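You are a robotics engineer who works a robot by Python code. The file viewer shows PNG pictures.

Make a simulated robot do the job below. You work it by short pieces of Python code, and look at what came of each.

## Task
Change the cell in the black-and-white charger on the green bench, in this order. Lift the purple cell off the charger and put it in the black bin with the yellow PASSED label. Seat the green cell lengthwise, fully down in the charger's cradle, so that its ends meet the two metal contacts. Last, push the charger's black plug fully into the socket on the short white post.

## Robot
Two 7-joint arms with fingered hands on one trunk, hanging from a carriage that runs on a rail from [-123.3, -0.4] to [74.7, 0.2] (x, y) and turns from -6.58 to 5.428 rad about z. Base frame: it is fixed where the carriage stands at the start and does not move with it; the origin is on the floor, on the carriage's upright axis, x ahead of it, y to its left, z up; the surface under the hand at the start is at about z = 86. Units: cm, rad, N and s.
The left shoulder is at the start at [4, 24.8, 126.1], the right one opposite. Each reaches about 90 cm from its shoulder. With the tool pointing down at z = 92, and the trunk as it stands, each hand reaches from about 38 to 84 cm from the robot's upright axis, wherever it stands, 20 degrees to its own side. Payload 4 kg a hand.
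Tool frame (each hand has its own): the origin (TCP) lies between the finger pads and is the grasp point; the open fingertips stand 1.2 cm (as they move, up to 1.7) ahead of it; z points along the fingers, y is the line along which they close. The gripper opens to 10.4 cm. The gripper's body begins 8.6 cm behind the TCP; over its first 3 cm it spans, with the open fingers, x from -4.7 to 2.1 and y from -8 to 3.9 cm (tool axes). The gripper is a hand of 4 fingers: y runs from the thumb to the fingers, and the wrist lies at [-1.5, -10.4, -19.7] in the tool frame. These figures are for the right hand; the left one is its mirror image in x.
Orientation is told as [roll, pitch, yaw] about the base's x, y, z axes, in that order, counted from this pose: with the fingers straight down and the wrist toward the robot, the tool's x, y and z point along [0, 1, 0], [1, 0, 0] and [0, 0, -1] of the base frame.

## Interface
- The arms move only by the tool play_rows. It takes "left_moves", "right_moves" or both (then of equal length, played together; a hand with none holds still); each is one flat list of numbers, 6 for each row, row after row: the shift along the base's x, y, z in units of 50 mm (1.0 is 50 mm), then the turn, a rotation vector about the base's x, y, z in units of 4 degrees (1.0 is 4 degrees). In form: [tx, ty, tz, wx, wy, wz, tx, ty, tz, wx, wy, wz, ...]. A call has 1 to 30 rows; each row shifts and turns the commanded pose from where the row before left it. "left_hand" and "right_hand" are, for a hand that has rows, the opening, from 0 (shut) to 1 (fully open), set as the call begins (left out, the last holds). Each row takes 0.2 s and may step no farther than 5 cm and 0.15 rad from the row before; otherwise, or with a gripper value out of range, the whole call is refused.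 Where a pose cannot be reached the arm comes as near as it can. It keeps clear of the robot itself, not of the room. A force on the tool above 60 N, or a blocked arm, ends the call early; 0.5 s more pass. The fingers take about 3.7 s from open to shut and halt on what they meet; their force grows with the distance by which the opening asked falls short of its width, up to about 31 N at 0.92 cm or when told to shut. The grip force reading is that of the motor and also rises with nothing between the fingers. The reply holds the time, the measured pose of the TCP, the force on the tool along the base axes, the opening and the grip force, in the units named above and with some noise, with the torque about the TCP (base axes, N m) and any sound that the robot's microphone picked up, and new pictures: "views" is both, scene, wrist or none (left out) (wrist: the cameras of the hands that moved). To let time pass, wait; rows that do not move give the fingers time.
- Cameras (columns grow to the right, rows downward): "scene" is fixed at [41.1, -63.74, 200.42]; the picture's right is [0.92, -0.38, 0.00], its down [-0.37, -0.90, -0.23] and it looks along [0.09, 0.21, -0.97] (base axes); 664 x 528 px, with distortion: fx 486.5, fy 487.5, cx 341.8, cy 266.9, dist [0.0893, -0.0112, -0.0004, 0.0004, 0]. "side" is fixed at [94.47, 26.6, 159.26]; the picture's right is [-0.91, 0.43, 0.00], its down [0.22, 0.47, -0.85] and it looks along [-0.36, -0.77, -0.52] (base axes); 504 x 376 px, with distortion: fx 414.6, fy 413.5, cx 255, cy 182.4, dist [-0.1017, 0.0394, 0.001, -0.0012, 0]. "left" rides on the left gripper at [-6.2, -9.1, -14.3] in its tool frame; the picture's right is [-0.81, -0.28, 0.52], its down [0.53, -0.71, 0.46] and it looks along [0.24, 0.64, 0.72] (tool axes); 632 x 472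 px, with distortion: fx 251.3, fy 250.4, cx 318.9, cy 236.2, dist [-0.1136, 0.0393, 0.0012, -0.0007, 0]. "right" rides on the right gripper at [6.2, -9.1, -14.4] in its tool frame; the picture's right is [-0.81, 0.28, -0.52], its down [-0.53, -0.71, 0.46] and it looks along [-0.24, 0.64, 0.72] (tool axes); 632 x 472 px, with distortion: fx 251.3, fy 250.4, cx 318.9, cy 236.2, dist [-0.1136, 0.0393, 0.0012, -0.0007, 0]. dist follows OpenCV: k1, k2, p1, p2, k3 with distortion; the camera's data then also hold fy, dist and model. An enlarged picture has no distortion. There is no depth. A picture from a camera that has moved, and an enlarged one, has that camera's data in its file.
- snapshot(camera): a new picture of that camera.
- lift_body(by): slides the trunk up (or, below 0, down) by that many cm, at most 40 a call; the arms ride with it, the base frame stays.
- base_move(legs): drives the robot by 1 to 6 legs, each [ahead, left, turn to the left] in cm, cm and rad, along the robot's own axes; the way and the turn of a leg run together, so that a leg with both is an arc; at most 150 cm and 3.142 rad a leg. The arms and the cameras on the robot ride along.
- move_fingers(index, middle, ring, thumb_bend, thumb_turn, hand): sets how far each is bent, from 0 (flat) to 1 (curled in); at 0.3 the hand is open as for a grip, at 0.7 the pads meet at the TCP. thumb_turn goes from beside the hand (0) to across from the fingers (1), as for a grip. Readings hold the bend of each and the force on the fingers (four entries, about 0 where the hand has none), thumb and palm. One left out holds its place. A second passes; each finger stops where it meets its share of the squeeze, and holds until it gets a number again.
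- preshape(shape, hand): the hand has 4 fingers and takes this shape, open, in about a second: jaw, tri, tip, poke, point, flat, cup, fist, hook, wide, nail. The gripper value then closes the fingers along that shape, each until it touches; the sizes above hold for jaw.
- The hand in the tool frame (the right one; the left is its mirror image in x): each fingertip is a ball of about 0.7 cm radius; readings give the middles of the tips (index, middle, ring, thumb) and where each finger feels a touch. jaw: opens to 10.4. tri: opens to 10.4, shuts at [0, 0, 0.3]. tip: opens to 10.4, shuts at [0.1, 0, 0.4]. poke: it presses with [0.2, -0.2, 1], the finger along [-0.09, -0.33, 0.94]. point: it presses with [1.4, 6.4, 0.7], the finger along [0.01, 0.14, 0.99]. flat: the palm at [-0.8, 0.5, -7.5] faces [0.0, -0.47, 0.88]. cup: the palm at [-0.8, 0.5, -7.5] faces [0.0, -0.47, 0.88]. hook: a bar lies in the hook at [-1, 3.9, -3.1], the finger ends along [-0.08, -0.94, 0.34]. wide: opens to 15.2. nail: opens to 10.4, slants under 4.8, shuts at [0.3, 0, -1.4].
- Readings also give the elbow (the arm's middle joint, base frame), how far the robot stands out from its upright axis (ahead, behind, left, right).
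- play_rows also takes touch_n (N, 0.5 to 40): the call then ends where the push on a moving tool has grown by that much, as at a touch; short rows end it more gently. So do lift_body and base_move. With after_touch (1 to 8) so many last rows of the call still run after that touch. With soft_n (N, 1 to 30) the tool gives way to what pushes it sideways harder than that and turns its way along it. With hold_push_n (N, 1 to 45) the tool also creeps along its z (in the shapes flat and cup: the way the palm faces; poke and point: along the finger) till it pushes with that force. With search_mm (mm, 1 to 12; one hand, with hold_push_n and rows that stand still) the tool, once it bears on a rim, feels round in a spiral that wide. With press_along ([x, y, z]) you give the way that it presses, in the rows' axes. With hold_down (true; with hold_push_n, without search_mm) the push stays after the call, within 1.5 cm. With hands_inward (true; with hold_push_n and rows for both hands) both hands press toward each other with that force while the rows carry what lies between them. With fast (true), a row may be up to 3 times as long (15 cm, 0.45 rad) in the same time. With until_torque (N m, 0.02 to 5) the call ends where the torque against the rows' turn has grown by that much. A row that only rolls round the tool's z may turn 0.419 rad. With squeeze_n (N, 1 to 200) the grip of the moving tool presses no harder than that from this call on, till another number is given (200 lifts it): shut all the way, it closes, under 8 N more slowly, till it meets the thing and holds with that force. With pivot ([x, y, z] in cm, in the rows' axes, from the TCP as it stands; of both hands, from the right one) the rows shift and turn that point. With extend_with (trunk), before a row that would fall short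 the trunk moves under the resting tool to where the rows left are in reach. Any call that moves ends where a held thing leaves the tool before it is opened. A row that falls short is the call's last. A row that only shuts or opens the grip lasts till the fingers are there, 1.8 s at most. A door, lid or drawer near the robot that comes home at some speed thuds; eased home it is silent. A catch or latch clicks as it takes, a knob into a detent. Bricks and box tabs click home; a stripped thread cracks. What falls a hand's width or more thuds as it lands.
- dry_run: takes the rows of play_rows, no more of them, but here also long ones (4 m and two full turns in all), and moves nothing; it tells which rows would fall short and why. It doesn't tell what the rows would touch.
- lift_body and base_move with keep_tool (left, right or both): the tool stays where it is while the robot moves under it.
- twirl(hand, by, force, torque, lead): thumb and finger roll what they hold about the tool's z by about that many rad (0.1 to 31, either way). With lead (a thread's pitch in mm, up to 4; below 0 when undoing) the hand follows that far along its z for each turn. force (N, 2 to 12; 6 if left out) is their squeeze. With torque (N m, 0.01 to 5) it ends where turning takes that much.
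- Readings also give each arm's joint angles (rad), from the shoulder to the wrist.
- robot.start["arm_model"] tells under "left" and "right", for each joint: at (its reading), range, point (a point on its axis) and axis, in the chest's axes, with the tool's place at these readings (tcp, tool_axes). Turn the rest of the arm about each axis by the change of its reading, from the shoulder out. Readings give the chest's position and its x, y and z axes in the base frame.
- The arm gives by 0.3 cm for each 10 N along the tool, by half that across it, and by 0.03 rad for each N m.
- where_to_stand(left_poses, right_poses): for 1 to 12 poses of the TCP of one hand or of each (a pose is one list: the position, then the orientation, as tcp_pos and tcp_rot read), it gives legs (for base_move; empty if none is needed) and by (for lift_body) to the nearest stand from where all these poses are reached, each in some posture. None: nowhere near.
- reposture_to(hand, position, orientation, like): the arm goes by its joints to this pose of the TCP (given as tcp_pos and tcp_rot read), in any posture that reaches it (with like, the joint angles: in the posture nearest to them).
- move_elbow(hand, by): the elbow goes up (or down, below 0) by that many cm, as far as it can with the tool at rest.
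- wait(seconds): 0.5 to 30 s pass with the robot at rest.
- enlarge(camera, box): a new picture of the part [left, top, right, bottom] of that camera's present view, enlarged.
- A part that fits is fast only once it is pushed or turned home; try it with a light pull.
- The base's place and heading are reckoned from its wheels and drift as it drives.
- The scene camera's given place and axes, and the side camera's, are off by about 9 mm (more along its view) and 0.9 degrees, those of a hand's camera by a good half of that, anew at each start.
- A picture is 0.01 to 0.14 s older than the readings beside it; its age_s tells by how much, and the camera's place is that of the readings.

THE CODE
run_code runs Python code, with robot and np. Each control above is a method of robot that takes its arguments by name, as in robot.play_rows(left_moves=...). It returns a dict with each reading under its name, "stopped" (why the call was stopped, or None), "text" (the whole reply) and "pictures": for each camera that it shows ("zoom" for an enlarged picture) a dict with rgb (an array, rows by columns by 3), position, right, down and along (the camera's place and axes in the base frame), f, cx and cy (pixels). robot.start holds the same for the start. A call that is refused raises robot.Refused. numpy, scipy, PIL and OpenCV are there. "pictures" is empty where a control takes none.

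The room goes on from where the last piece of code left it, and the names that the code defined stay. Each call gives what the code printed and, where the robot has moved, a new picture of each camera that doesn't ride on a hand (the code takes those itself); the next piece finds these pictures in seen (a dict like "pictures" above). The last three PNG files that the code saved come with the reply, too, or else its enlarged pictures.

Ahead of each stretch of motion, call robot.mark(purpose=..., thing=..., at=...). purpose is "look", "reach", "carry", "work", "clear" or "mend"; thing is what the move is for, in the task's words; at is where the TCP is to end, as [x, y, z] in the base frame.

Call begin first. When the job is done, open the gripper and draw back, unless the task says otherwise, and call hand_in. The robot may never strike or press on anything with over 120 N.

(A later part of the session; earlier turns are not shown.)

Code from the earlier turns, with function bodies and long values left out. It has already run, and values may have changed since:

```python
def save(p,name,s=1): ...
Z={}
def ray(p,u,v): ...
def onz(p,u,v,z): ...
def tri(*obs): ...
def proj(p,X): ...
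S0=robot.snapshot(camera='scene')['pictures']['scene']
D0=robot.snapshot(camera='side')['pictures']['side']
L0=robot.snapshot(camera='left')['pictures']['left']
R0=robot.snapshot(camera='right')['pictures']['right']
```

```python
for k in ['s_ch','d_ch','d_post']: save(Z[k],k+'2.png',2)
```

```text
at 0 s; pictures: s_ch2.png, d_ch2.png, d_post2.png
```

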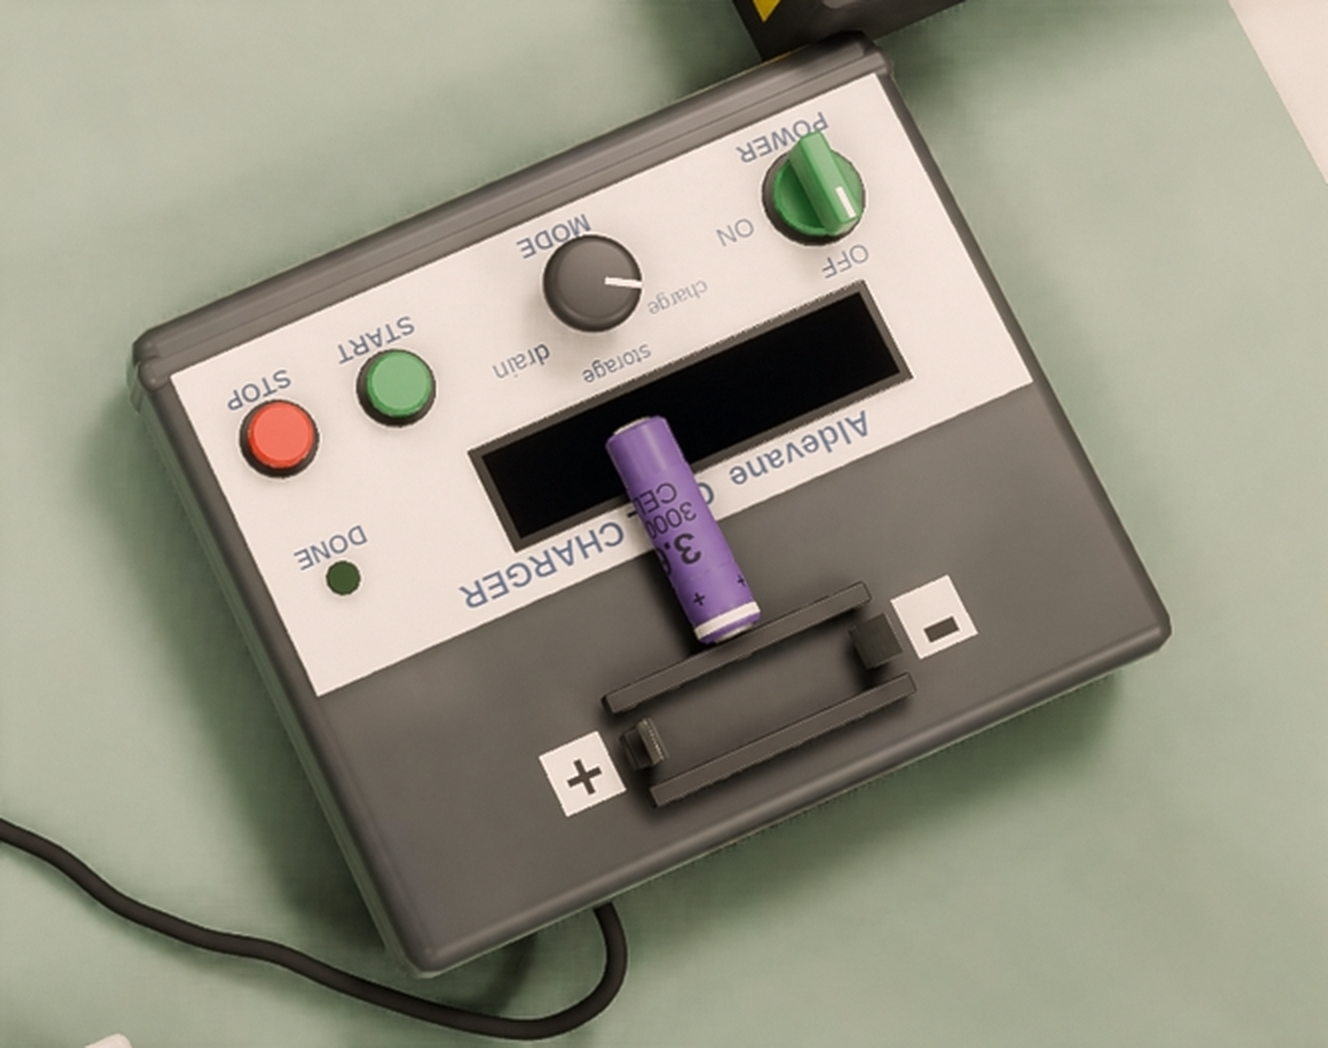

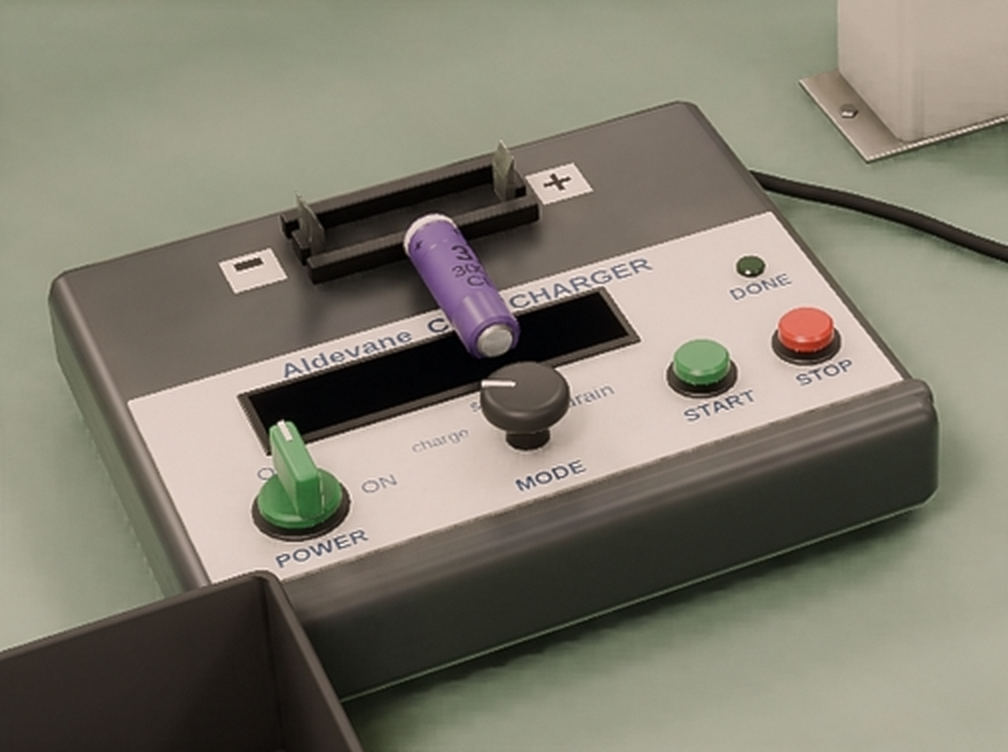

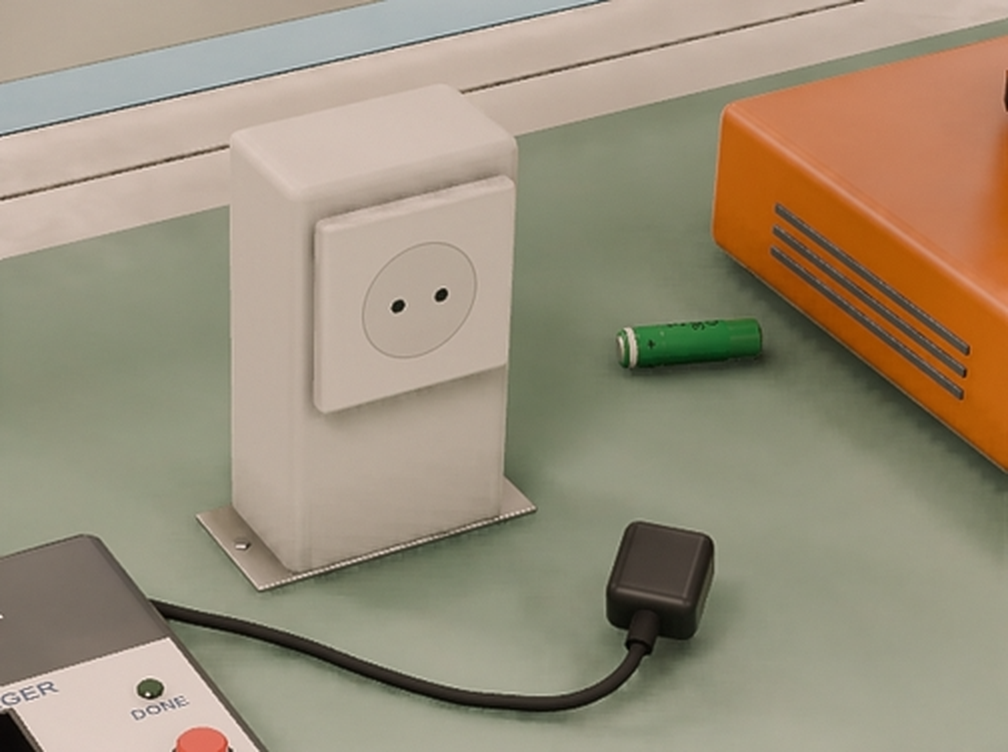

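```python
Z['s_cr']=robot.enlarge(camera='scene',box=[420,298,484,346])['pictures']['zoom']
Z['d_cr']=robot.enlarge(camera='side',box=[174,203,226,241])['pictures']['zoom']
Z['r_cr']=robot.enlarge(camera='right',box=[296,230,360,285])['pictures']['zoom']
for k in ['s_cr','d_cr','r_cr']: save(Z[k],k+'.png',2)
```

```text
at 0 s; pictures: s_cr.png, d_cr.png, r_cr.png
```

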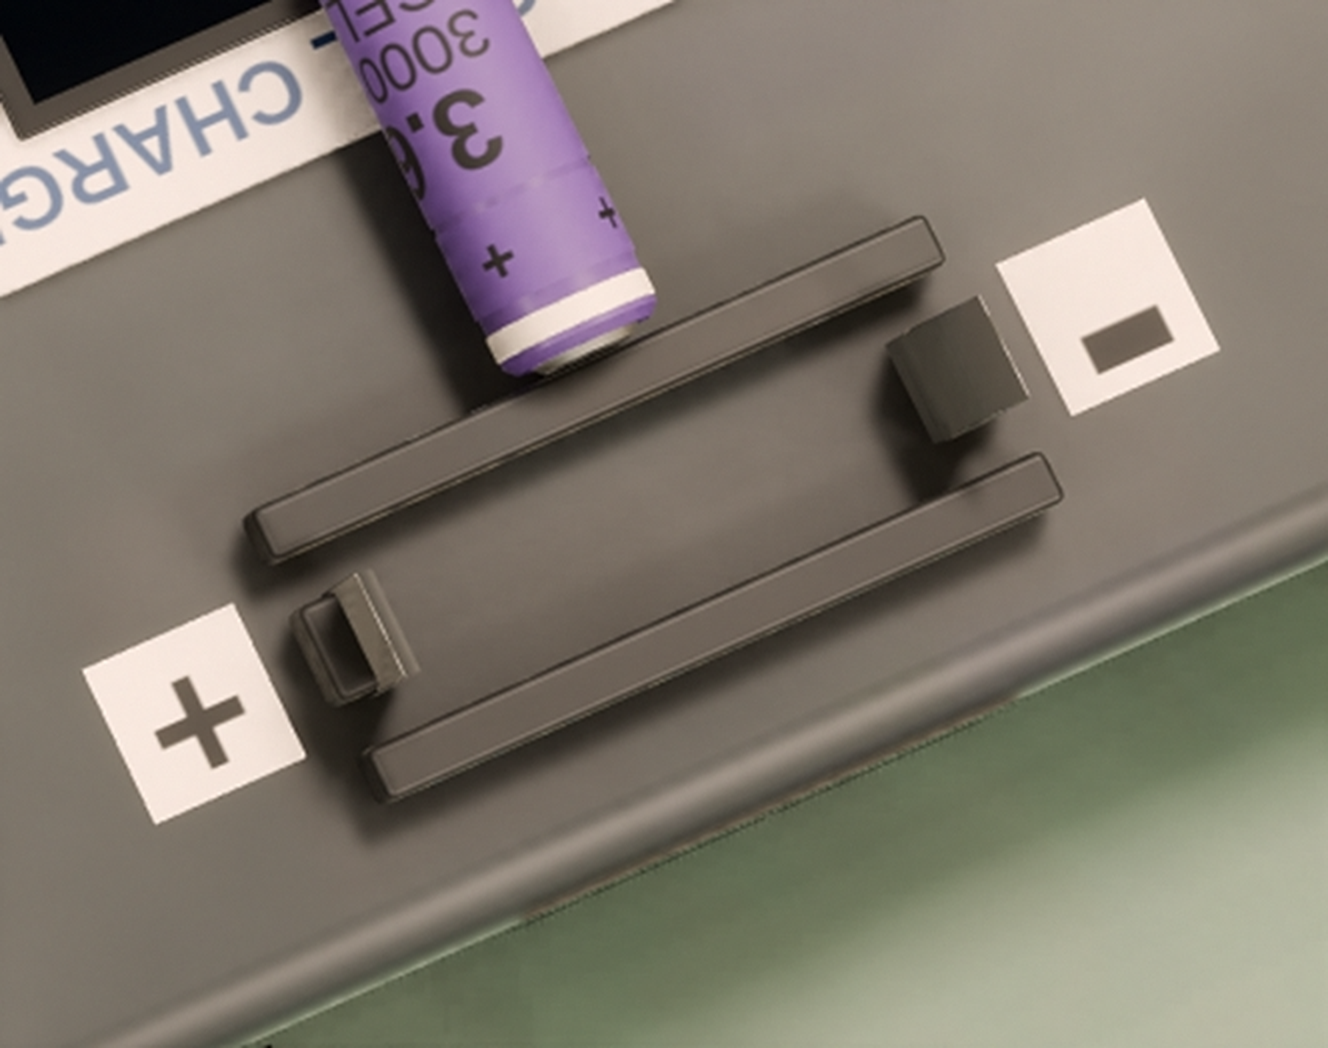

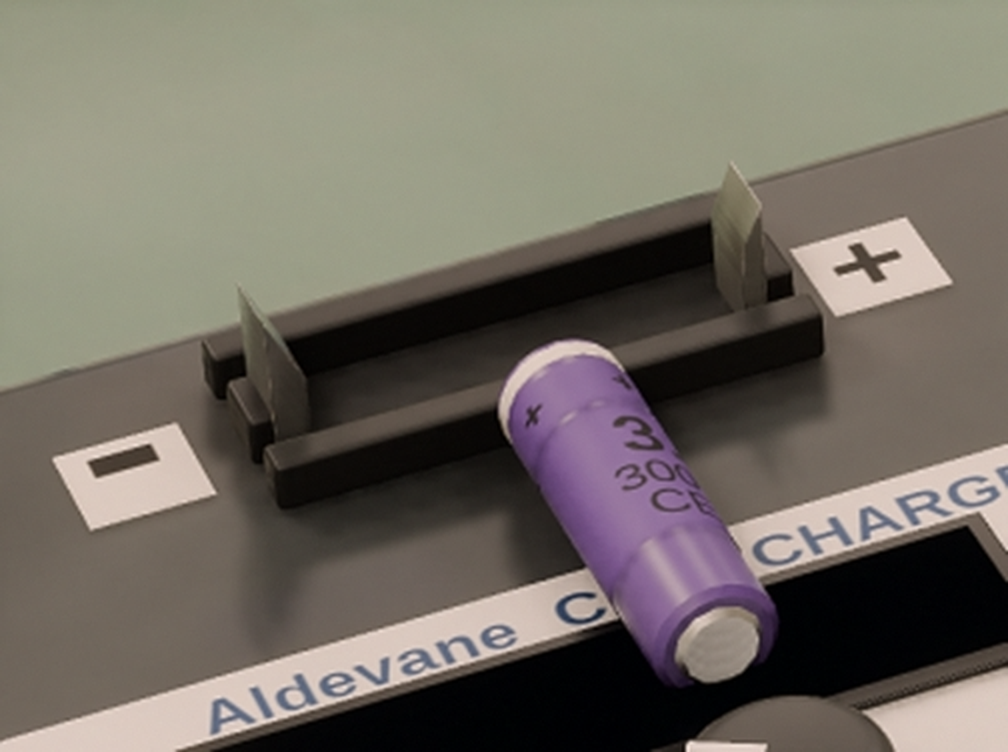

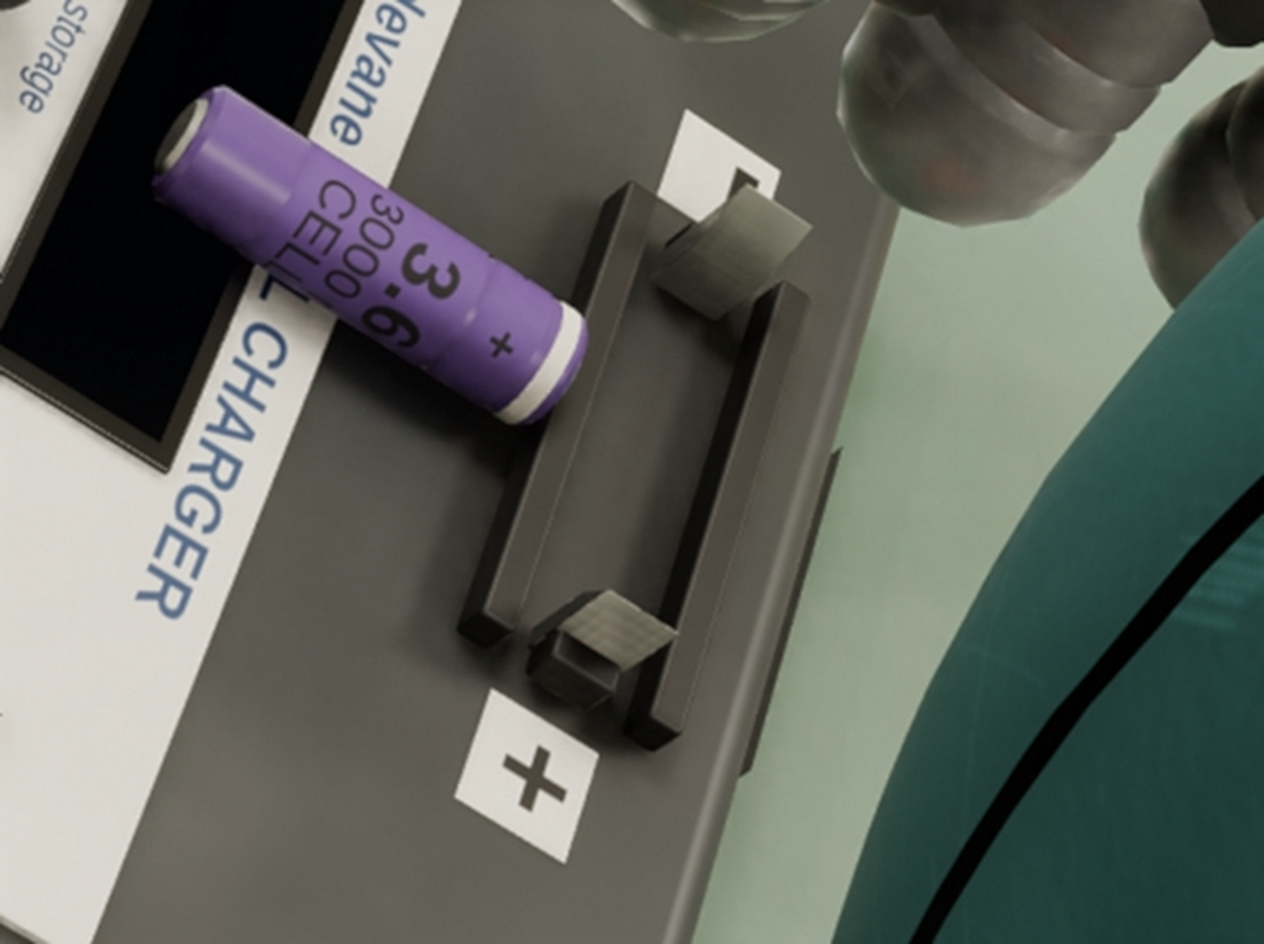

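```python
from scipy.optimize import least_squares
from scipy.spatial.transform import Rotation as Rot
CAM={'s':0,'d':1,'l':2,'r':3}
META={k:dict(cam=k[0],stand=0,shot=0) for k in Z}
OBS={}
def ob(name,**kw):
    for k,uv in kw.items():
        sc=uv[2] if len(uv)>2 else 2
        OBS.setdefault(name,{})[k]=((uv[0]+.5)/sc-.5,(uv[1]+.5)/sc-.5)
ob('stop',s_ch=(280,434),d_ch=(806,323),r_ch=(474,542),l_ch=(877,629))
ob('start',s_ch=(398,382),d_ch=(702,356),r_ch=(521,448),l_ch=(738,564))
ob('plus',s_cr=(200,721),d_cr=(867,262),r_cr=(534,778),l_ch=(1231,287))
ob('pl1',s_cr=(234,603),d_cr=(836,316),r_cr=(492,688),l_ch=(1149,299))
ob('pl2',s_cr=(83,669),d_cr=(953,283),r_cr=(454,796),l_ch=(1227,326))
ob('pl3',s_cr=(156,825),d_cr=(906,217),r_cr=(565,864))
ob('pl4',s_cr=(306,757),d_cr=(791,250),r_cr=(599,755),l_ch=(1228,254))
ob('mi1',s_cr=(1144,198),d_cr=(89,530),r_cr=(687,109),l_ch=(741,176))
ob('mi2',s_cr=(1220,349),d_cr=(53,459),r_cr=(781,170),l_ch=(804,133))
ob('mi3',s_cr=(996,264),d_cr=(217,494))
ob('mi4',s_cr=(1072,416),d_cr=(178,423))
ob('w1',s_ch=(318,696),d_ch=(772,212),r_ch=(644,726))
ob('w2',s_ch=(1032,381),d_ch=(128,402),r_ch=(841,223),l_ch=(472,214))
ob('w3',s_ch=(875,73),r_ch=(619,73),l_ch=(174,414))
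ob('w4',s_ch=(171,376),r_ch=(347,558),l_ch=(821,766))
ob('dp1',s_ch=(467,452),d_ch=(640,340),r_ch=(596,471),l_ch=(791,506))
ob('dp2',s_ch=(516,552),d_ch=(607,286),r_ch=(679,521),l_ch=(917,431))
ob('dp3',s_ch=(913,377),d_ch=(237,394),r_ch=(789,258),l_ch=(511,272))
ob('dp4',s_ch=(864,279),r_ch=(719,211),l_ch=(411,339))
ob('lab1',s_bin=(114,249,1),r_bin=(365,516),l_bin=(612,690))
ob('lab2',s_bin=(102,275,1),r_bin=(320,607),l_bin=(632,785))
ob('lab3',s_bin=(200,416,1),r_bin=(682,731),l_bin=(957,461))
ob('lab4',s_bin=(185,436,1),r_bin=(628,811),l_bin=(961,568))
ob('bin1',s_bin=(120,207,1),d_bin=(806,287),r_bin=(351,427),l_bin=(551,664))
ob('bin2',s_bin=(464,66,1),d_bin=(213,497),r_bin=(644,101),l_bin=(202,380))
ob('bin3',s_bin=(579,273,1),d_bin=(153,241),r_bin=(973,347),l_bin=(547,123))
ob('bin4',s_bin=(226,423,1),d_bin=(699,67),r_bin=(757,707),l_bin=(990,362))
ob('corner',s_bin=(355,92,1),d_bin=(338,728),r_bin=(428,257),l_bin=(205,655))
ob('matc',d_bin=(424,649),l_bin=(288,664))
ob('foot1',s_plug=(274,377,1),d_post=(537,508),r_plug=(1104,769))
ob('foot2',s_plug=(520,267,1),d_post=(260,588))
ob('screw',s_plug=(310,430,1),r_plug=(1213,783))
ob('plugtop',s_plug2=(315,256,1),d_plug2=(250,145,1),r_plug=(797,577))
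ob('cp1',s_cr=(330,592),d_cr=(761,208),r_cr=(560,629))
ob('cp2',s_cr=(380,692),d_cr=(731,161),r_cr=(624,672),l_ch=(1204,181))
ob('cm1',s_cr=(980,296),d_cr=(265,332),r_cr=(748,184),l_ch=(869,123))
ob('cm2',s_cr=(1028,396),d_cr=(238,285),r_cr=(811,227),l_ch=(914,93))
ob('ra1',s_cr=(268,533),d_cr=(816,303),r_cr=(497,617))
ob('ra2',s_cr=(931,237),d_cr=(272,459),r_cr=(644,190))
ob('rb1',s_cr=(382,772),r_cr=(664,724))
ob('rb2',s_cr=(1050,473),d_cr=(208,350),r_cr=(794,290))
ob('green+',s_green=(436,281,1),d_plug=(203,87,1))
def corr(k,C,ST,SH=None):
    p=dict(Z[k]);m=META[k];c=C[CAM[m['cam']]]
    B=np.array([p['right'],p['down'],p['along']]).T
    pos=p['position']+B@c[:3];B=B@Rot.from_rotvec(c[3:]).as_matrix()
    if m['cam'] in 'lr':
        if SH is not None and (m['cam'],m['shot']) in SH:
            s=SH[(m['cam'],m['shot'])];pos=pos+s[:3];B=Rot.from_rotvec(s[3:]).as_matrix()@B
        if m['stand']>0:
            s=ST[m['stand']-1];Rz=Rot.from_rotvec([0,0,s[2]]).as_matrix();o=np.array([25,0,0.])
            pos=Rz@(pos-o)+o+[s[0],s[1],0];B=Rz@B
    p['position']=pos;p['right'],p['down'],p['along']=B.T
    return p
def BA(nst=0,verbose=True):
    global C,ST,SH,PT
    names=[n for n in OBS if len(OBS[n])>1]
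    keys=sorted({k for n in names for k in OBS[n]})
    shots=sorted({(META[k]['cam'],META[k]['shot']) for k in keys if META[k]['cam'] in 'lr'})
    X0=np.array([tri(*[(Z[k],*uv) for k,uv in OBS[n].items()])[0] for n in names])
    n1=24+3*nst;n2=n1+6*len(shots)
    def un(x): return x[:24].reshape(4,6),x[24:n1].reshape(-1,3),dict(zip(shots,x[n1:n2].reshape(-1,6))),x[n2:].reshape(-1,3)
    def f(x,rep=False):
        C,ST,SH,X=un(x);P={k:corr(k,C,ST,SH) for k in keys};r=[]
        for n,xx in zip(names,X):
            for k,uv in OBS[n].items():
                dist=np.linalg.norm(xx-P[k]['position'])
                e=(proj(P[k],xx)-uv)/np.hypot(0.7,0.025*P[k]['f']/dist)
                if rep and np.linalg.norm(e)>2.5: print('  res',n,k,e)
                r+=list(e)
        for i in range(4):
            s=1 if i<2 else .55
            r+=list(C[i,:3]/(np.array([.5,.5,.8])*s))+list(C[i,3:]/(0.009*s))
        for s in ST: r+=list(s/np.array([.6,.4,.01]))
        for s in SH.values(): r+=list(s[:3]/.05)+list(s[3:]/.0012)
        return np.array(r)
    sol=least_squares(f,np.r_[np.zeros(n2),X0.ravel()],x_scale='jac')
    C,ST,SH,X=un(sol.x);PT=dict(zip(names,X));f(sol.x,True)
    print('cost',sol.cost,len(sol.fun)-len(sol.x));print(np.c_[C[:,:3],np.degrees(C[:,3:])]);print(ST)
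    cov=np.linalg.inv(sol.jac.T@sol.jac);sd=np.sqrt(np.diag(cov))[n2:].reshape(-1,3)
    if verbose:
        for n,s in zip(names,sd): print(n,PT[n].round(2),s.round(2))
BA()
def P(k): return corr(k,C,ST,SH)
```

```text
res bin4 d_bin [-1.502 -2.43 ]
  res cp1 d_cr [6.627 6.984]
  res cp1 r_cr [ 9.372 -3.081]
  res cp2 d_cr [5.648 6.845]
  res cp2 r_cr [13.201 -6.339]
  res cp2 l_ch [4.637 7.554]
  res cm1 r_cr [-2.657  1.173]
cost 382.1536497639187 152
[[ 0.059 -0.118 -0.035  0.373 -0.05   1.027]
 [ 0.857 -0.398  1.572  0.069  0.302  1.084]
 [ 0.311  0.174  0.329 -0.308  0.1    0.099]
 [ 0.124 -0.55  -0.003  0.14  -0.06  -0.033]]
[]
stop [ 59.05 -49.02  93.55] [0.31 0.28 0.4 ]
start [ 62.63 -49.    93.56] [0.32 0.28 0.4 ]
plus [ 62.84 -60.83  92.63] [0.34 0.32 0.42]
pl1 [ 63.7  -59.86  92.66] [0.34 0.32 0.42]
pl2 [ 61.95 -59.84  92.63] [0.33 0.32 0.42]
pl3 [ 61.95 -61.62  92.63] [0.33 0.33 0.42]
pl4 [ 63.69 -61.61  92.63] [0.34 0.33 0.42]
mi1 [ 74.44 -59.82  92.68] [0.38 0.33 0.42]
mi2 [ 74.44 -61.56  92.7 ] [0.38 0.33 0.43]
mi3 [ 72.67 -59.8   92.67] [0.37 0.32 0.42]
mi4 [ 72.67 -61.57  92.67] [0.37 0.33 0.43]
w1 [ 57.12 -55.94  92.73] [0.32 0.3  0.42]
w2 [ 79.03 -55.85  92.84] [0.4  0.32 0.42]
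w3 [ 79.03 -46.13  92.8 ] [0.39 0.29 0.42]
w4 [ 57.09 -46.2   92.61] [0.31 0.27 0.41]
dp1 [ 63.73 -51.45  92.89] [0.33 0.29 0.41]
dp2 [ 63.71 -54.47  92.92] [0.33 0.3  0.41]
dp3 [ 75.95 -54.47  92.98] [0.38 0.31 0.42]
dp4 [ 75.98 -51.44  92.92] [0.38 0.3  0.42]
lab1 [ 77.69 -34.21  93.38] [0.38 0.26 0.41]
lab2 [ 77.74 -34.2   89.9 ] [0.38 0.27 0.43]
lab3 [ 77.74 -43.04  93.35] [0.38 0.28 0.41]
lab4 [ 77.78 -43.03  89.95] [0.39 0.28 0.43]
bin1 [ 78.13 -33.01  95.06] [0.37 0.26 0.39]
bin2 [ 95.94 -33.04  95.04] [0.46 0.28 0.41]
bin3 [ 96.01 -44.16  95.  ] [0.47 0.3  0.42]
bin4 [ 78.08 -44.15  95.1 ] [0.38 0.28 0.4 ]
corner [ 94.31 -29.89  87.47] [0.47 0.29 0.46]
matc [ 91.48 -31.3   87.71] [0.45 0.29 0.45]
foot1 [ 37.43 -63.24  87.84] [0.3  0.34 0.46]
foot2 [ 49.99 -63.18  87.9 ] [0.32 0.34 0.46]
screw [ 38.03 -66.06  88.33] [0.31 0.35 0.47]
plugtop [ 38.13 -53.21  91.51] [0.29 0.29 0.42]
cp1 [ 64.33 -60.18  94.17] [0.34 0.32 0.41]
cp2 [ 64.38 -61.28  94.29] [0.34 0.32 0.41]
cm1 [ 71.71 -60.12  94.9 ] [0.37 0.32 0.41]
cm2 [ 71.7  -61.25  94.92] [0.37 0.33 0.41]
ra1 [ 64.19 -59.32  93.38] [0.34 0.32 0.41]
ra2 [ 71.98 -59.31  93.38] [0.37 0.32 0.42]
rb1 [ 64.18 -62.07  93.43] [0.34 0.33 0.42]
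rb2 [ 71.99 -62.04  93.37] [0.37 0.33 0.42]
green+ [ 28.3  -71.48  88.35] [0.32 0.38 0.47]
at 0 s; pictures: none, as the robot has not moved
```

```python
ob('cp1',r_cr=(608,589));ob('cp2',r_cr=(676,632))
OBS['cp1'].pop('s_cr');OBS['cp2'].pop('s_cr')
BA()
print(proj(P('s_cr'),PT['cp1'])*2,proj(P('s_cr'),PT['cp2'])*2)
Z['s_hand']=robot.enlarge(camera='scene',box=[270,245,370,320])['pictures']['zoom']
Z['d_hand']=robot.enlarge(camera='side',box=[275,45,375,130])['pictures']['zoom']
Z['s_press']=robot.enlarge(camera='scene',box=[40,335,300,528])['pictures']['zoom']
Z['d_press']=robot.enlarge(camera='side',box=[300,40,480,220])['pictures']['zoom']
for k in ['s_hand','d_hand','s_press','d_press']: META[k]=dict(cam=k[0],stand=0,shot=0)
for k in ['d_hand','s_press','d_press']: save(Z[k],k+'.png',2)
```

```text
res bin1 s_bin [-1.629  2.315]
cost 58.1806359575274 148
[[ 0.03  -0.066 -0.856  0.303  0.08   1.029]
 [ 0.357 -0.211  0.385  0.077  0.354  0.838]
 [ 0.181  0.222  0.323 -0.443  0.113  0.01 ]
 [ 0.127 -0.259  0.111  0.273 -0.009 -0.012]]
[]
stop [ 59.32 -49.27  93.02] [0.31 0.28 0.4 ]
start [ 62.95 -49.25  93.02] [0.33 0.28 0.4 ]
plus [ 63.17 -61.22  92.07] [0.34 0.32 0.42]
pl1 [ 64.04 -60.24  92.09] [0.34 0.32 0.42]
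pl2 [ 62.27 -60.23  92.07] [0.33 0.32 0.42]
pl3 [ 62.27 -62.03  92.05] [0.34 0.33 0.42]
pl4 [ 64.04 -62.02  92.06] [0.34 0.33 0.42]
mi1 [ 74.94 -60.21  92.07] [0.38 0.33 0.43]
mi2 [ 74.94 -61.97  92.09] [0.38 0.33 0.43]
mi3 [ 73.15 -60.2   92.08] [0.38 0.33 0.43]
mi4 [ 73.15 -61.99  92.08] [0.38 0.33 0.43]
w1 [ 57.36 -56.27  92.18] [0.32 0.3  0.42]
w2 [ 79.6  -56.19  92.22] [0.4  0.32 0.43]
w3 [ 79.6  -46.34  92.16] [0.39 0.29 0.42]
w4 [ 57.33 -46.42  92.07] [0.31 0.27 0.41]
dp1 [ 64.07 -51.73  92.33] [0.33 0.29 0.41]
dp2 [ 64.05 -54.79  92.37] [0.34 0.3  0.41]
dp3 [ 76.48 -54.79  92.37] [0.38 0.31 0.42]
dp4 [ 76.49 -51.72  92.3 ] [0.38 0.3  0.42]
lab1 [ 78.24 -34.26  92.74] [0.38 0.26 0.41]
lab2 [ 78.29 -34.26  89.21] [0.39 0.27 0.43]
lab3 [ 78.28 -43.21  92.73] [0.38 0.28 0.41]
lab4 [ 78.33 -43.21  89.27] [0.39 0.28 0.44]
bin1 [ 78.67 -33.06  94.46] [0.38 0.26 0.4 ]
bin2 [ 96.76 -33.06  94.39] [0.47 0.29 0.42]
bin3 [ 96.85 -44.33  94.36] [0.47 0.3  0.42]
bin4 [ 78.63 -44.33  94.51] [0.38 0.28 0.4 ]
corner [ 95.1  -29.87  86.72] [0.47 0.29 0.46]
matc [ 92.19 -31.29  86.97] [0.45 0.29 0.45]
foot1 [ 37.45 -63.62  87.32] [0.3  0.34 0.46]
foot2 [ 50.16 -63.61  87.36] [0.32 0.34 0.46]
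screw [ 38.07 -66.52  87.57] [0.31 0.35 0.47]
plugtop [ 38.14 -53.5   91.09] [0.29 0.29 0.42]
cp1 [ 64.95 -60.52  94.06] [0.34 0.32 0.41]
cp2 [ 64.96 -61.63  94.09] [0.34 0.32 0.41]
cm1 [ 72.17 -60.51  94.33] [0.37 0.32 0.41]
cm2 [ 72.16 -61.66  94.34] [0.37 0.33 0.41]
ra1 [ 64.54 -59.7   92.8 ] [0.34 0.32 0.42]
ra2 [ 72.45 -59.7   92.77] [0.37 0.32 0.42]
rb1 [ 64.55 -62.49  92.75] [0.34 0.33 0.42]
rb2 [ 72.46 -62.46  92.76] [0.37 0.33 0.42]
green+ [ 28.22 -71.98  87.94] [0.32 0.38 0.47]
[357.056 572.648] [404.508 668.605]
at 0 s; pictures: d_hand.png, s_press.png, d_press.png
```

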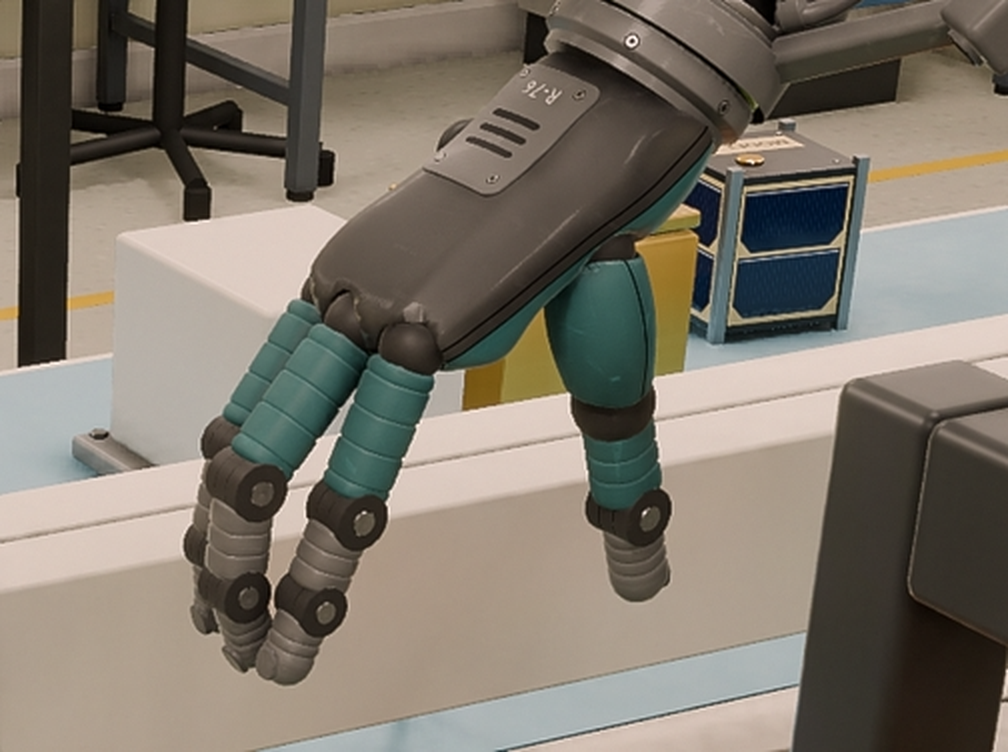

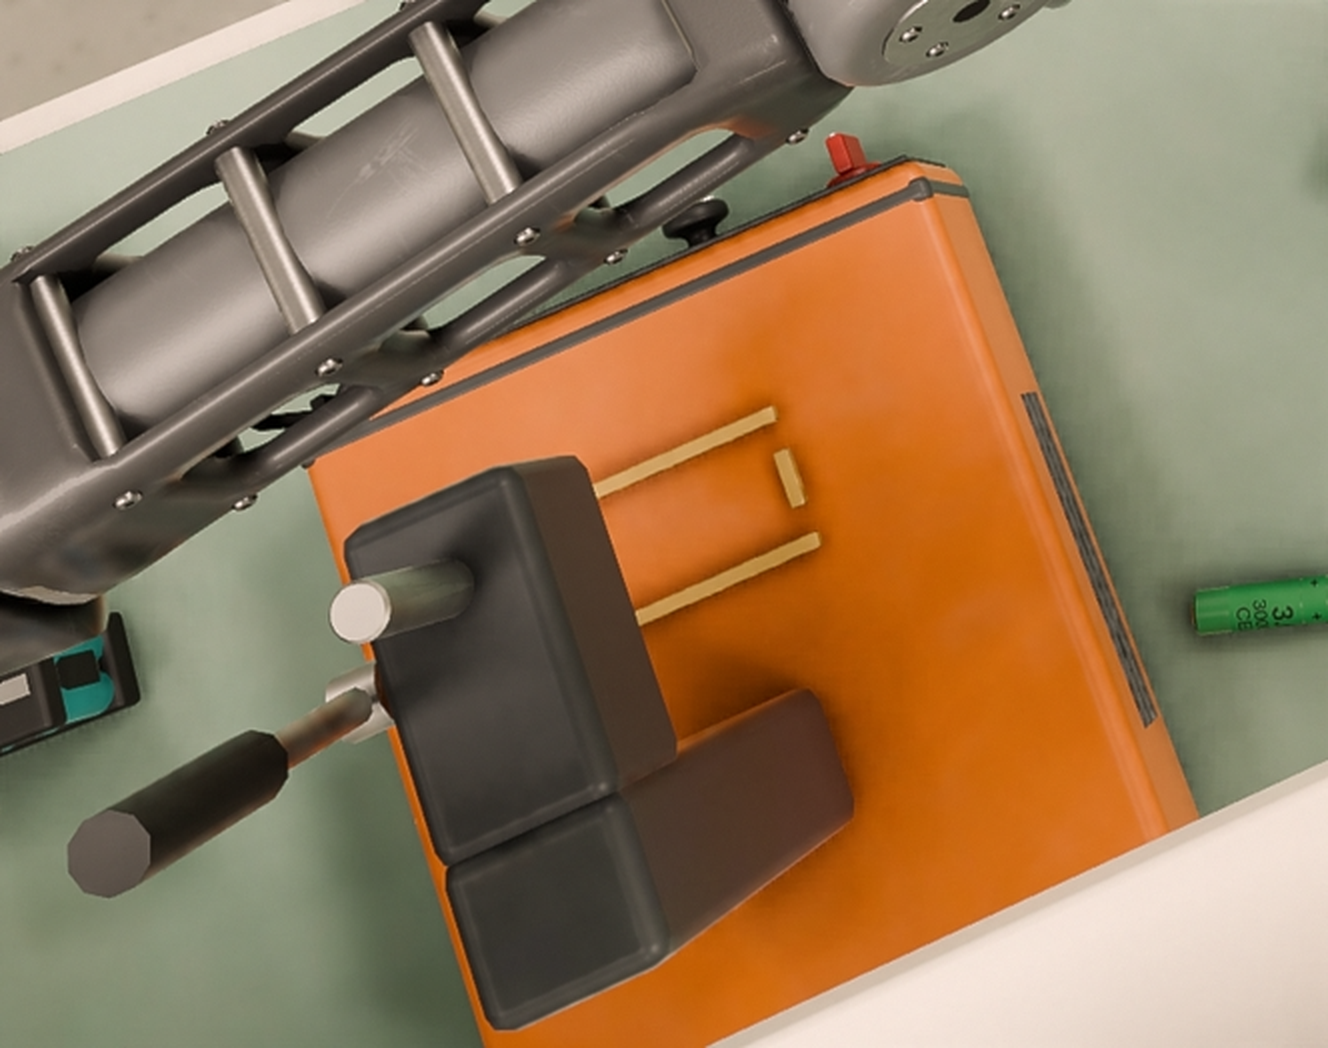

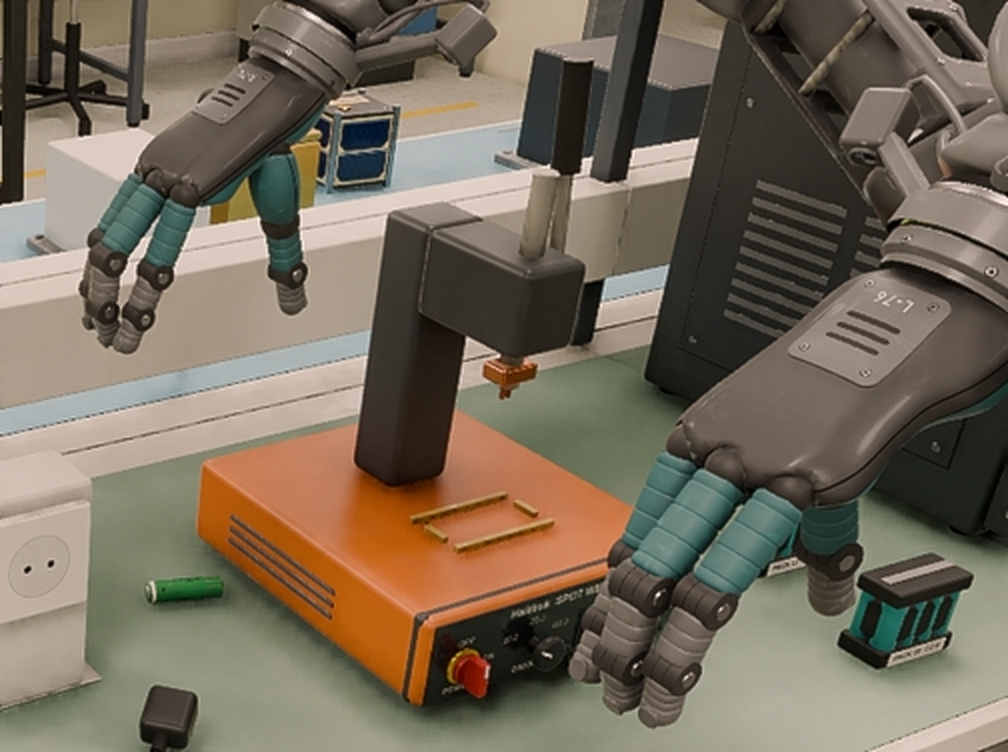

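```python
def T(**kw):
    o=[]
    for k,uv in kw.items():
        sc=uv[2] if len(uv)>2 else 2
        o.append((P(k),(uv[0]+.5)/sc-.5,(uv[1]+.5)/sc-.5))
    return tri(*o)
print('welder corner top',T(s_press=(920,188),d_press=(420,618)))
print('lever top',T(s_press=(108,853),d_press=(576,61)))
print('rod top',T(s_press=(358,612),d_press=(545,171)))
print('head corner',T(s_press=(510,475),d_press=(530,280)))
print('col corner',T(s_press=(655,950),d_press=(392,214)))
print('green-',T(s_green=(219,303,1),d_plug=(302,79,1)))
print('post top corner',T(s_plug=(508,275,1),d_post=(298,190)),T(s_plug=(305,365,1),d_post=(513,140)),T(s_plug=(355,493,1),d_post=(447,88)),T(s_plug=(565,400,1),d_post=(236,136)))
print('plate top',T(s_plug=(485,257,1),d_post=(325,225)),T(s_plug=(305,338,1),d_post=(513,180)))
def ony(p,u,v,y):
    o,d=ray(p,u,v); return o+d*(y-o[1])/d[1]
for y in (-62.4,-62.7): print(ony(P('d_post'),198.7,152.7,y),ony(P('d_post'),220.5,147.2,y))
print('purple-',T(d_cr=(722,648),r_cr=(178,135),l_ch=(691,392)))
print('purple+',onz(P('s_cr'),585/2,340/2,93.15))
AM=robot.start['arm_model']
def fk(q,side='right'):
    m=AM[side];R=np.eye(3);t=np.zeros(3);pts=[];axs=[]
    for i in range(7):
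        p=np.array(m['point'][i]);a=np.array(m['axis'][i]);a=a/np.linalg.norm(a)
        pts.append(R@p+t);axs.append(R@a)
        Ri=Rot.from_rotvec(a*(q[i]-m['at'][i])).as_matrix()
        t=R@(p-Ri@p)+t;R=R@Ri
    return R@np.array(m['tcp'])+t,R@np.array(m['tool_axes']).T,np.array(pts),np.array(axs)
R00=np.array([[0,1,0],[1,0,0],[0,0,-1.]]).T
def RM(rpy): return Rot.from_euler('xyz',rpy).as_matrix()@R00
def RPY(R): return Rot.from_matrix(R@R00.T).as_euler('xyz')
def RD(r,p,y): return RM(np.radians([r,p,y]))
print(fk(robot.start['right_joint angles']))
```

```text
welder corner top (array([ 19.19, -50.13,  95.22]), [0.07, 0.07])
lever top (array([  1.37, -62.18, 129.92]), [0.13, 0.13])
rod top (array([  6.18, -58.63, 123.67]), [0.06, 0.06])
head corner (array([  8.61, -56.05, 116.91]), [0.1, 0.1])
col corner (array([  8.61, -70.97, 117.29]), [0.02, 0.02])
green- (array([ 22.1 , -70.02,  87.92]), [0.03, 0.03])
post top corner (array([ 48.27, -63.78, 104.75]), [0.07, 0.07]) (array([ 39.26, -63.72, 104.75]), [0.05, 0.05]) (array([ 39.15, -69.03, 104.57]), [0.04, 0.04]) (array([ 48.31, -69.11, 104.55]), [0.02, 0.02])
plate top (array([ 47.74, -62.73, 103.66]), [0.02, 0.02]) (array([ 39.7 , -62.76, 103.59]), [0.0, 0.0])
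[ 44.796 -62.4    99.576] [ 42.903 -62.4    99.562]
[ 44.63  -62.7    99.375] [ 42.731 -62.7    99.36 ]
purple- (array([ 68.47, -52.97,  92.94]), [0.03, 0.03, 0.05])
purple+ [ 68.466 -59.235  93.15 ]
(array([ 41.333, -48.377,  -3.751]), array([[-0.   ,  1.   ,  0.   ],
       [ 1.   ,  0.   , -0.001],
       [-0.001,  0.   , -1.   ]]), array([[  4.   , -17.65 ,   0.   ],
       [  4.   , -24.83 ,   0.   ],
       [  0.711, -33.194,   3.736],
       [ -4.102, -53.511,  13.202],
       [  7.397, -54.176,  15.036],
       [ 30.889, -49.859,  15.969],
       [ 34.2  , -49.862,  11.579]]), array([[ 0.   , -1.   ,  0.   ],
       [-0.75 ,  0.   , -0.662],
       [-0.338, -0.86 ,  0.383],
       [-0.117,  0.442,  0.889],
       [ 0.983,  0.181,  0.039],
       [-0.174,  0.976, -0.132],
       [ 0.602, -0.001, -0.799]]))
at 0 s; pictures: none, as the robot has not moved
```

```python
META['S0']=dict(cam='s',stand=0,shot=0);Z['S0']=S0
META['D0']=dict(cam='d',stand=0,shot=0);Z['D0']=D0
META['R0']=dict(cam='r',stand=0,shot=0);Z['R0']=R0
print('mat back',onz(P('D0'),243/2.5,497/2.5,87),'upright foot',onz(P('D0'),238/2.5,486/2.5,86.8))
for y in (-90,-93,-96): print('beam',ony(P('D0'),205/2.5,441/2.5,y),ony(P('D0'),197/2.5,376/2.5,y),ony(P('R0'),868/2,850/2,y),ony(P('R0'),955/2,850/2,y))
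def longrows(p0,R0_,poses):
    rows=[]
    for p,R in poses:
        p=np.array(p,float)
        rows+=list((p-p0)/5)+list(np.degrees(Rot.from_matrix(R@R0_.T).as_rotvec())/4);p0,R0_=p,R
    return [float(v) for v in rows]
seq=[([68.5,-56.2,103],RD(0,0,0)),([68.5,-56.2,93.3],RD(0,0,0)),([68.5,-56.2,101],RD(0,0,0)),([86.5,-38.7,100],RD(0,0,0)),([86.5,-38.7,88.6],RD(0,0,0)),([86.5,-38.7,100],RD(0,0,0)),
([45,-52,110],RD(0,0,45)),([25.2,-71,103],RD(0,0,72)),([25.2,-71,88.2],RD(0,0,72)),([27,-68,110],RD(0,0,72)),([47,-62,112],RD(0,0,0)),([68.5,-61.1,102],RD(0,0,-90)),([68.5,-61.1,93.5],RD(0,0,-90)),([68.5,-61.1,102],RD(0,0,-90)),
([38,-53.5,102],RD(0,0,-45)),([38,-53.5,90],RD(0,0,-45)),([38,-53.5,98],RD(0,0,-45)),([43.8,-55,99.5],RD(-65,0,0)),([43.8,-61,99.5],RD(-65,0,0))]
for dx in (16,22,28,34):
    r=robot.dry_run(right_moves=longrows(np.array(robot.start['right_tcp_pos'])+[dx,0,0],RD(0,0,0),seq))
    print(dx,r['text'])
```

```text
mat back [ 92.329 -93.975  87.   ] upright foot [ 92.559 -97.325  86.8  ]
beam [ 95.052 -90.     98.178] [ 94.138 -90.    106.626] [ 41.779 -90.     99.339] [ 42.426 -90.    107.93 ]
beam [ 95.081 -93.     96.603] [ 94.143 -93.    105.269] [ 42.365 -93.     96.994] [ 43.052 -93.    106.123]
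beam [ 95.109 -96.     95.029] [ 94.147 -96.    103.913] [ 42.95  -96.     94.649] [ 43.678 -96.    104.316]
16 right hand would fall short: row 7, 8, 9, 10, 11, 12, 15, 16, 17, 18, 19 (row 7: joint 7 at its end (1 is at the shoulder); short by 28.7 cm and 0.524 rad; another posture of the arm reaches the last pose; with extend_with the robot looks for a place from which the rows are in reach)
right fingertips at the last pose, as now bent (base frame): [[33.6, -60.9, 98.8], [33.7, -61.7, 100.3], [33.7, -62.1, 102.0], [21.9, -61.1, 99.4]]
22 right hand would fall short: row 7, 8, 9, 10, 11, 12, 15, 16, 17, 18, 19 (row 7: joint 7 at its end (1 is at the shoulder); short by 29.2 cm and 0.506 rad; the last pose is in reach with the trunk moved by 5.0 cm; with extend_with the robot looks for a place from which the rows are in reach)
right fingertips at the last pose, as now bent (base frame): [[27.6, -60.9, 98.8], [27.7, -61.7, 100.3], [27.7, -62.1, 102.0], [15.9, -61.1, 99.4]]
28 right hand would fall short: row 1, 3, 7, 8, 9, 10, 11, 12, 15, 16, 17, 18, 19 (row 1: joint 7 at its end (1 is at the shoulder); short by 4.3 cm and 0.0 rad; the last pose is in reach with the trunk moved by 5.0 cm; with extend_with the robot looks for a place from which the rows are in reach)
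right fingertips at the last pose, as now bent (base frame): [[21.6, -60.9, 98.8], [21.7, -61.7, 100.3], [21.7, -62.1, 102.0], [9.9, -61.1, 99.4]]
34 right hand would fall short: row 1, 2, 3, 7, 8, 9, 10, 11, 12, 15, 16, 17, 18, 19 (row 1: joint 7 at its end (1 is at the shoulder); short by 9.2 cm and 0.0 rad; the last pose is in reach with the trunk moved by 5.0 cm; with extend_with the robot looks for a place from which the rows are in reach)
right fingertips at the last pose, as now bent (base frame): [[15.6, -60.9, 98.8], [15.7, -61.7, 100.3], [15.7, -62.1, 102.0], [3.9, -61.1, 99.4]]
at 0 s; pictures: scene, side
```

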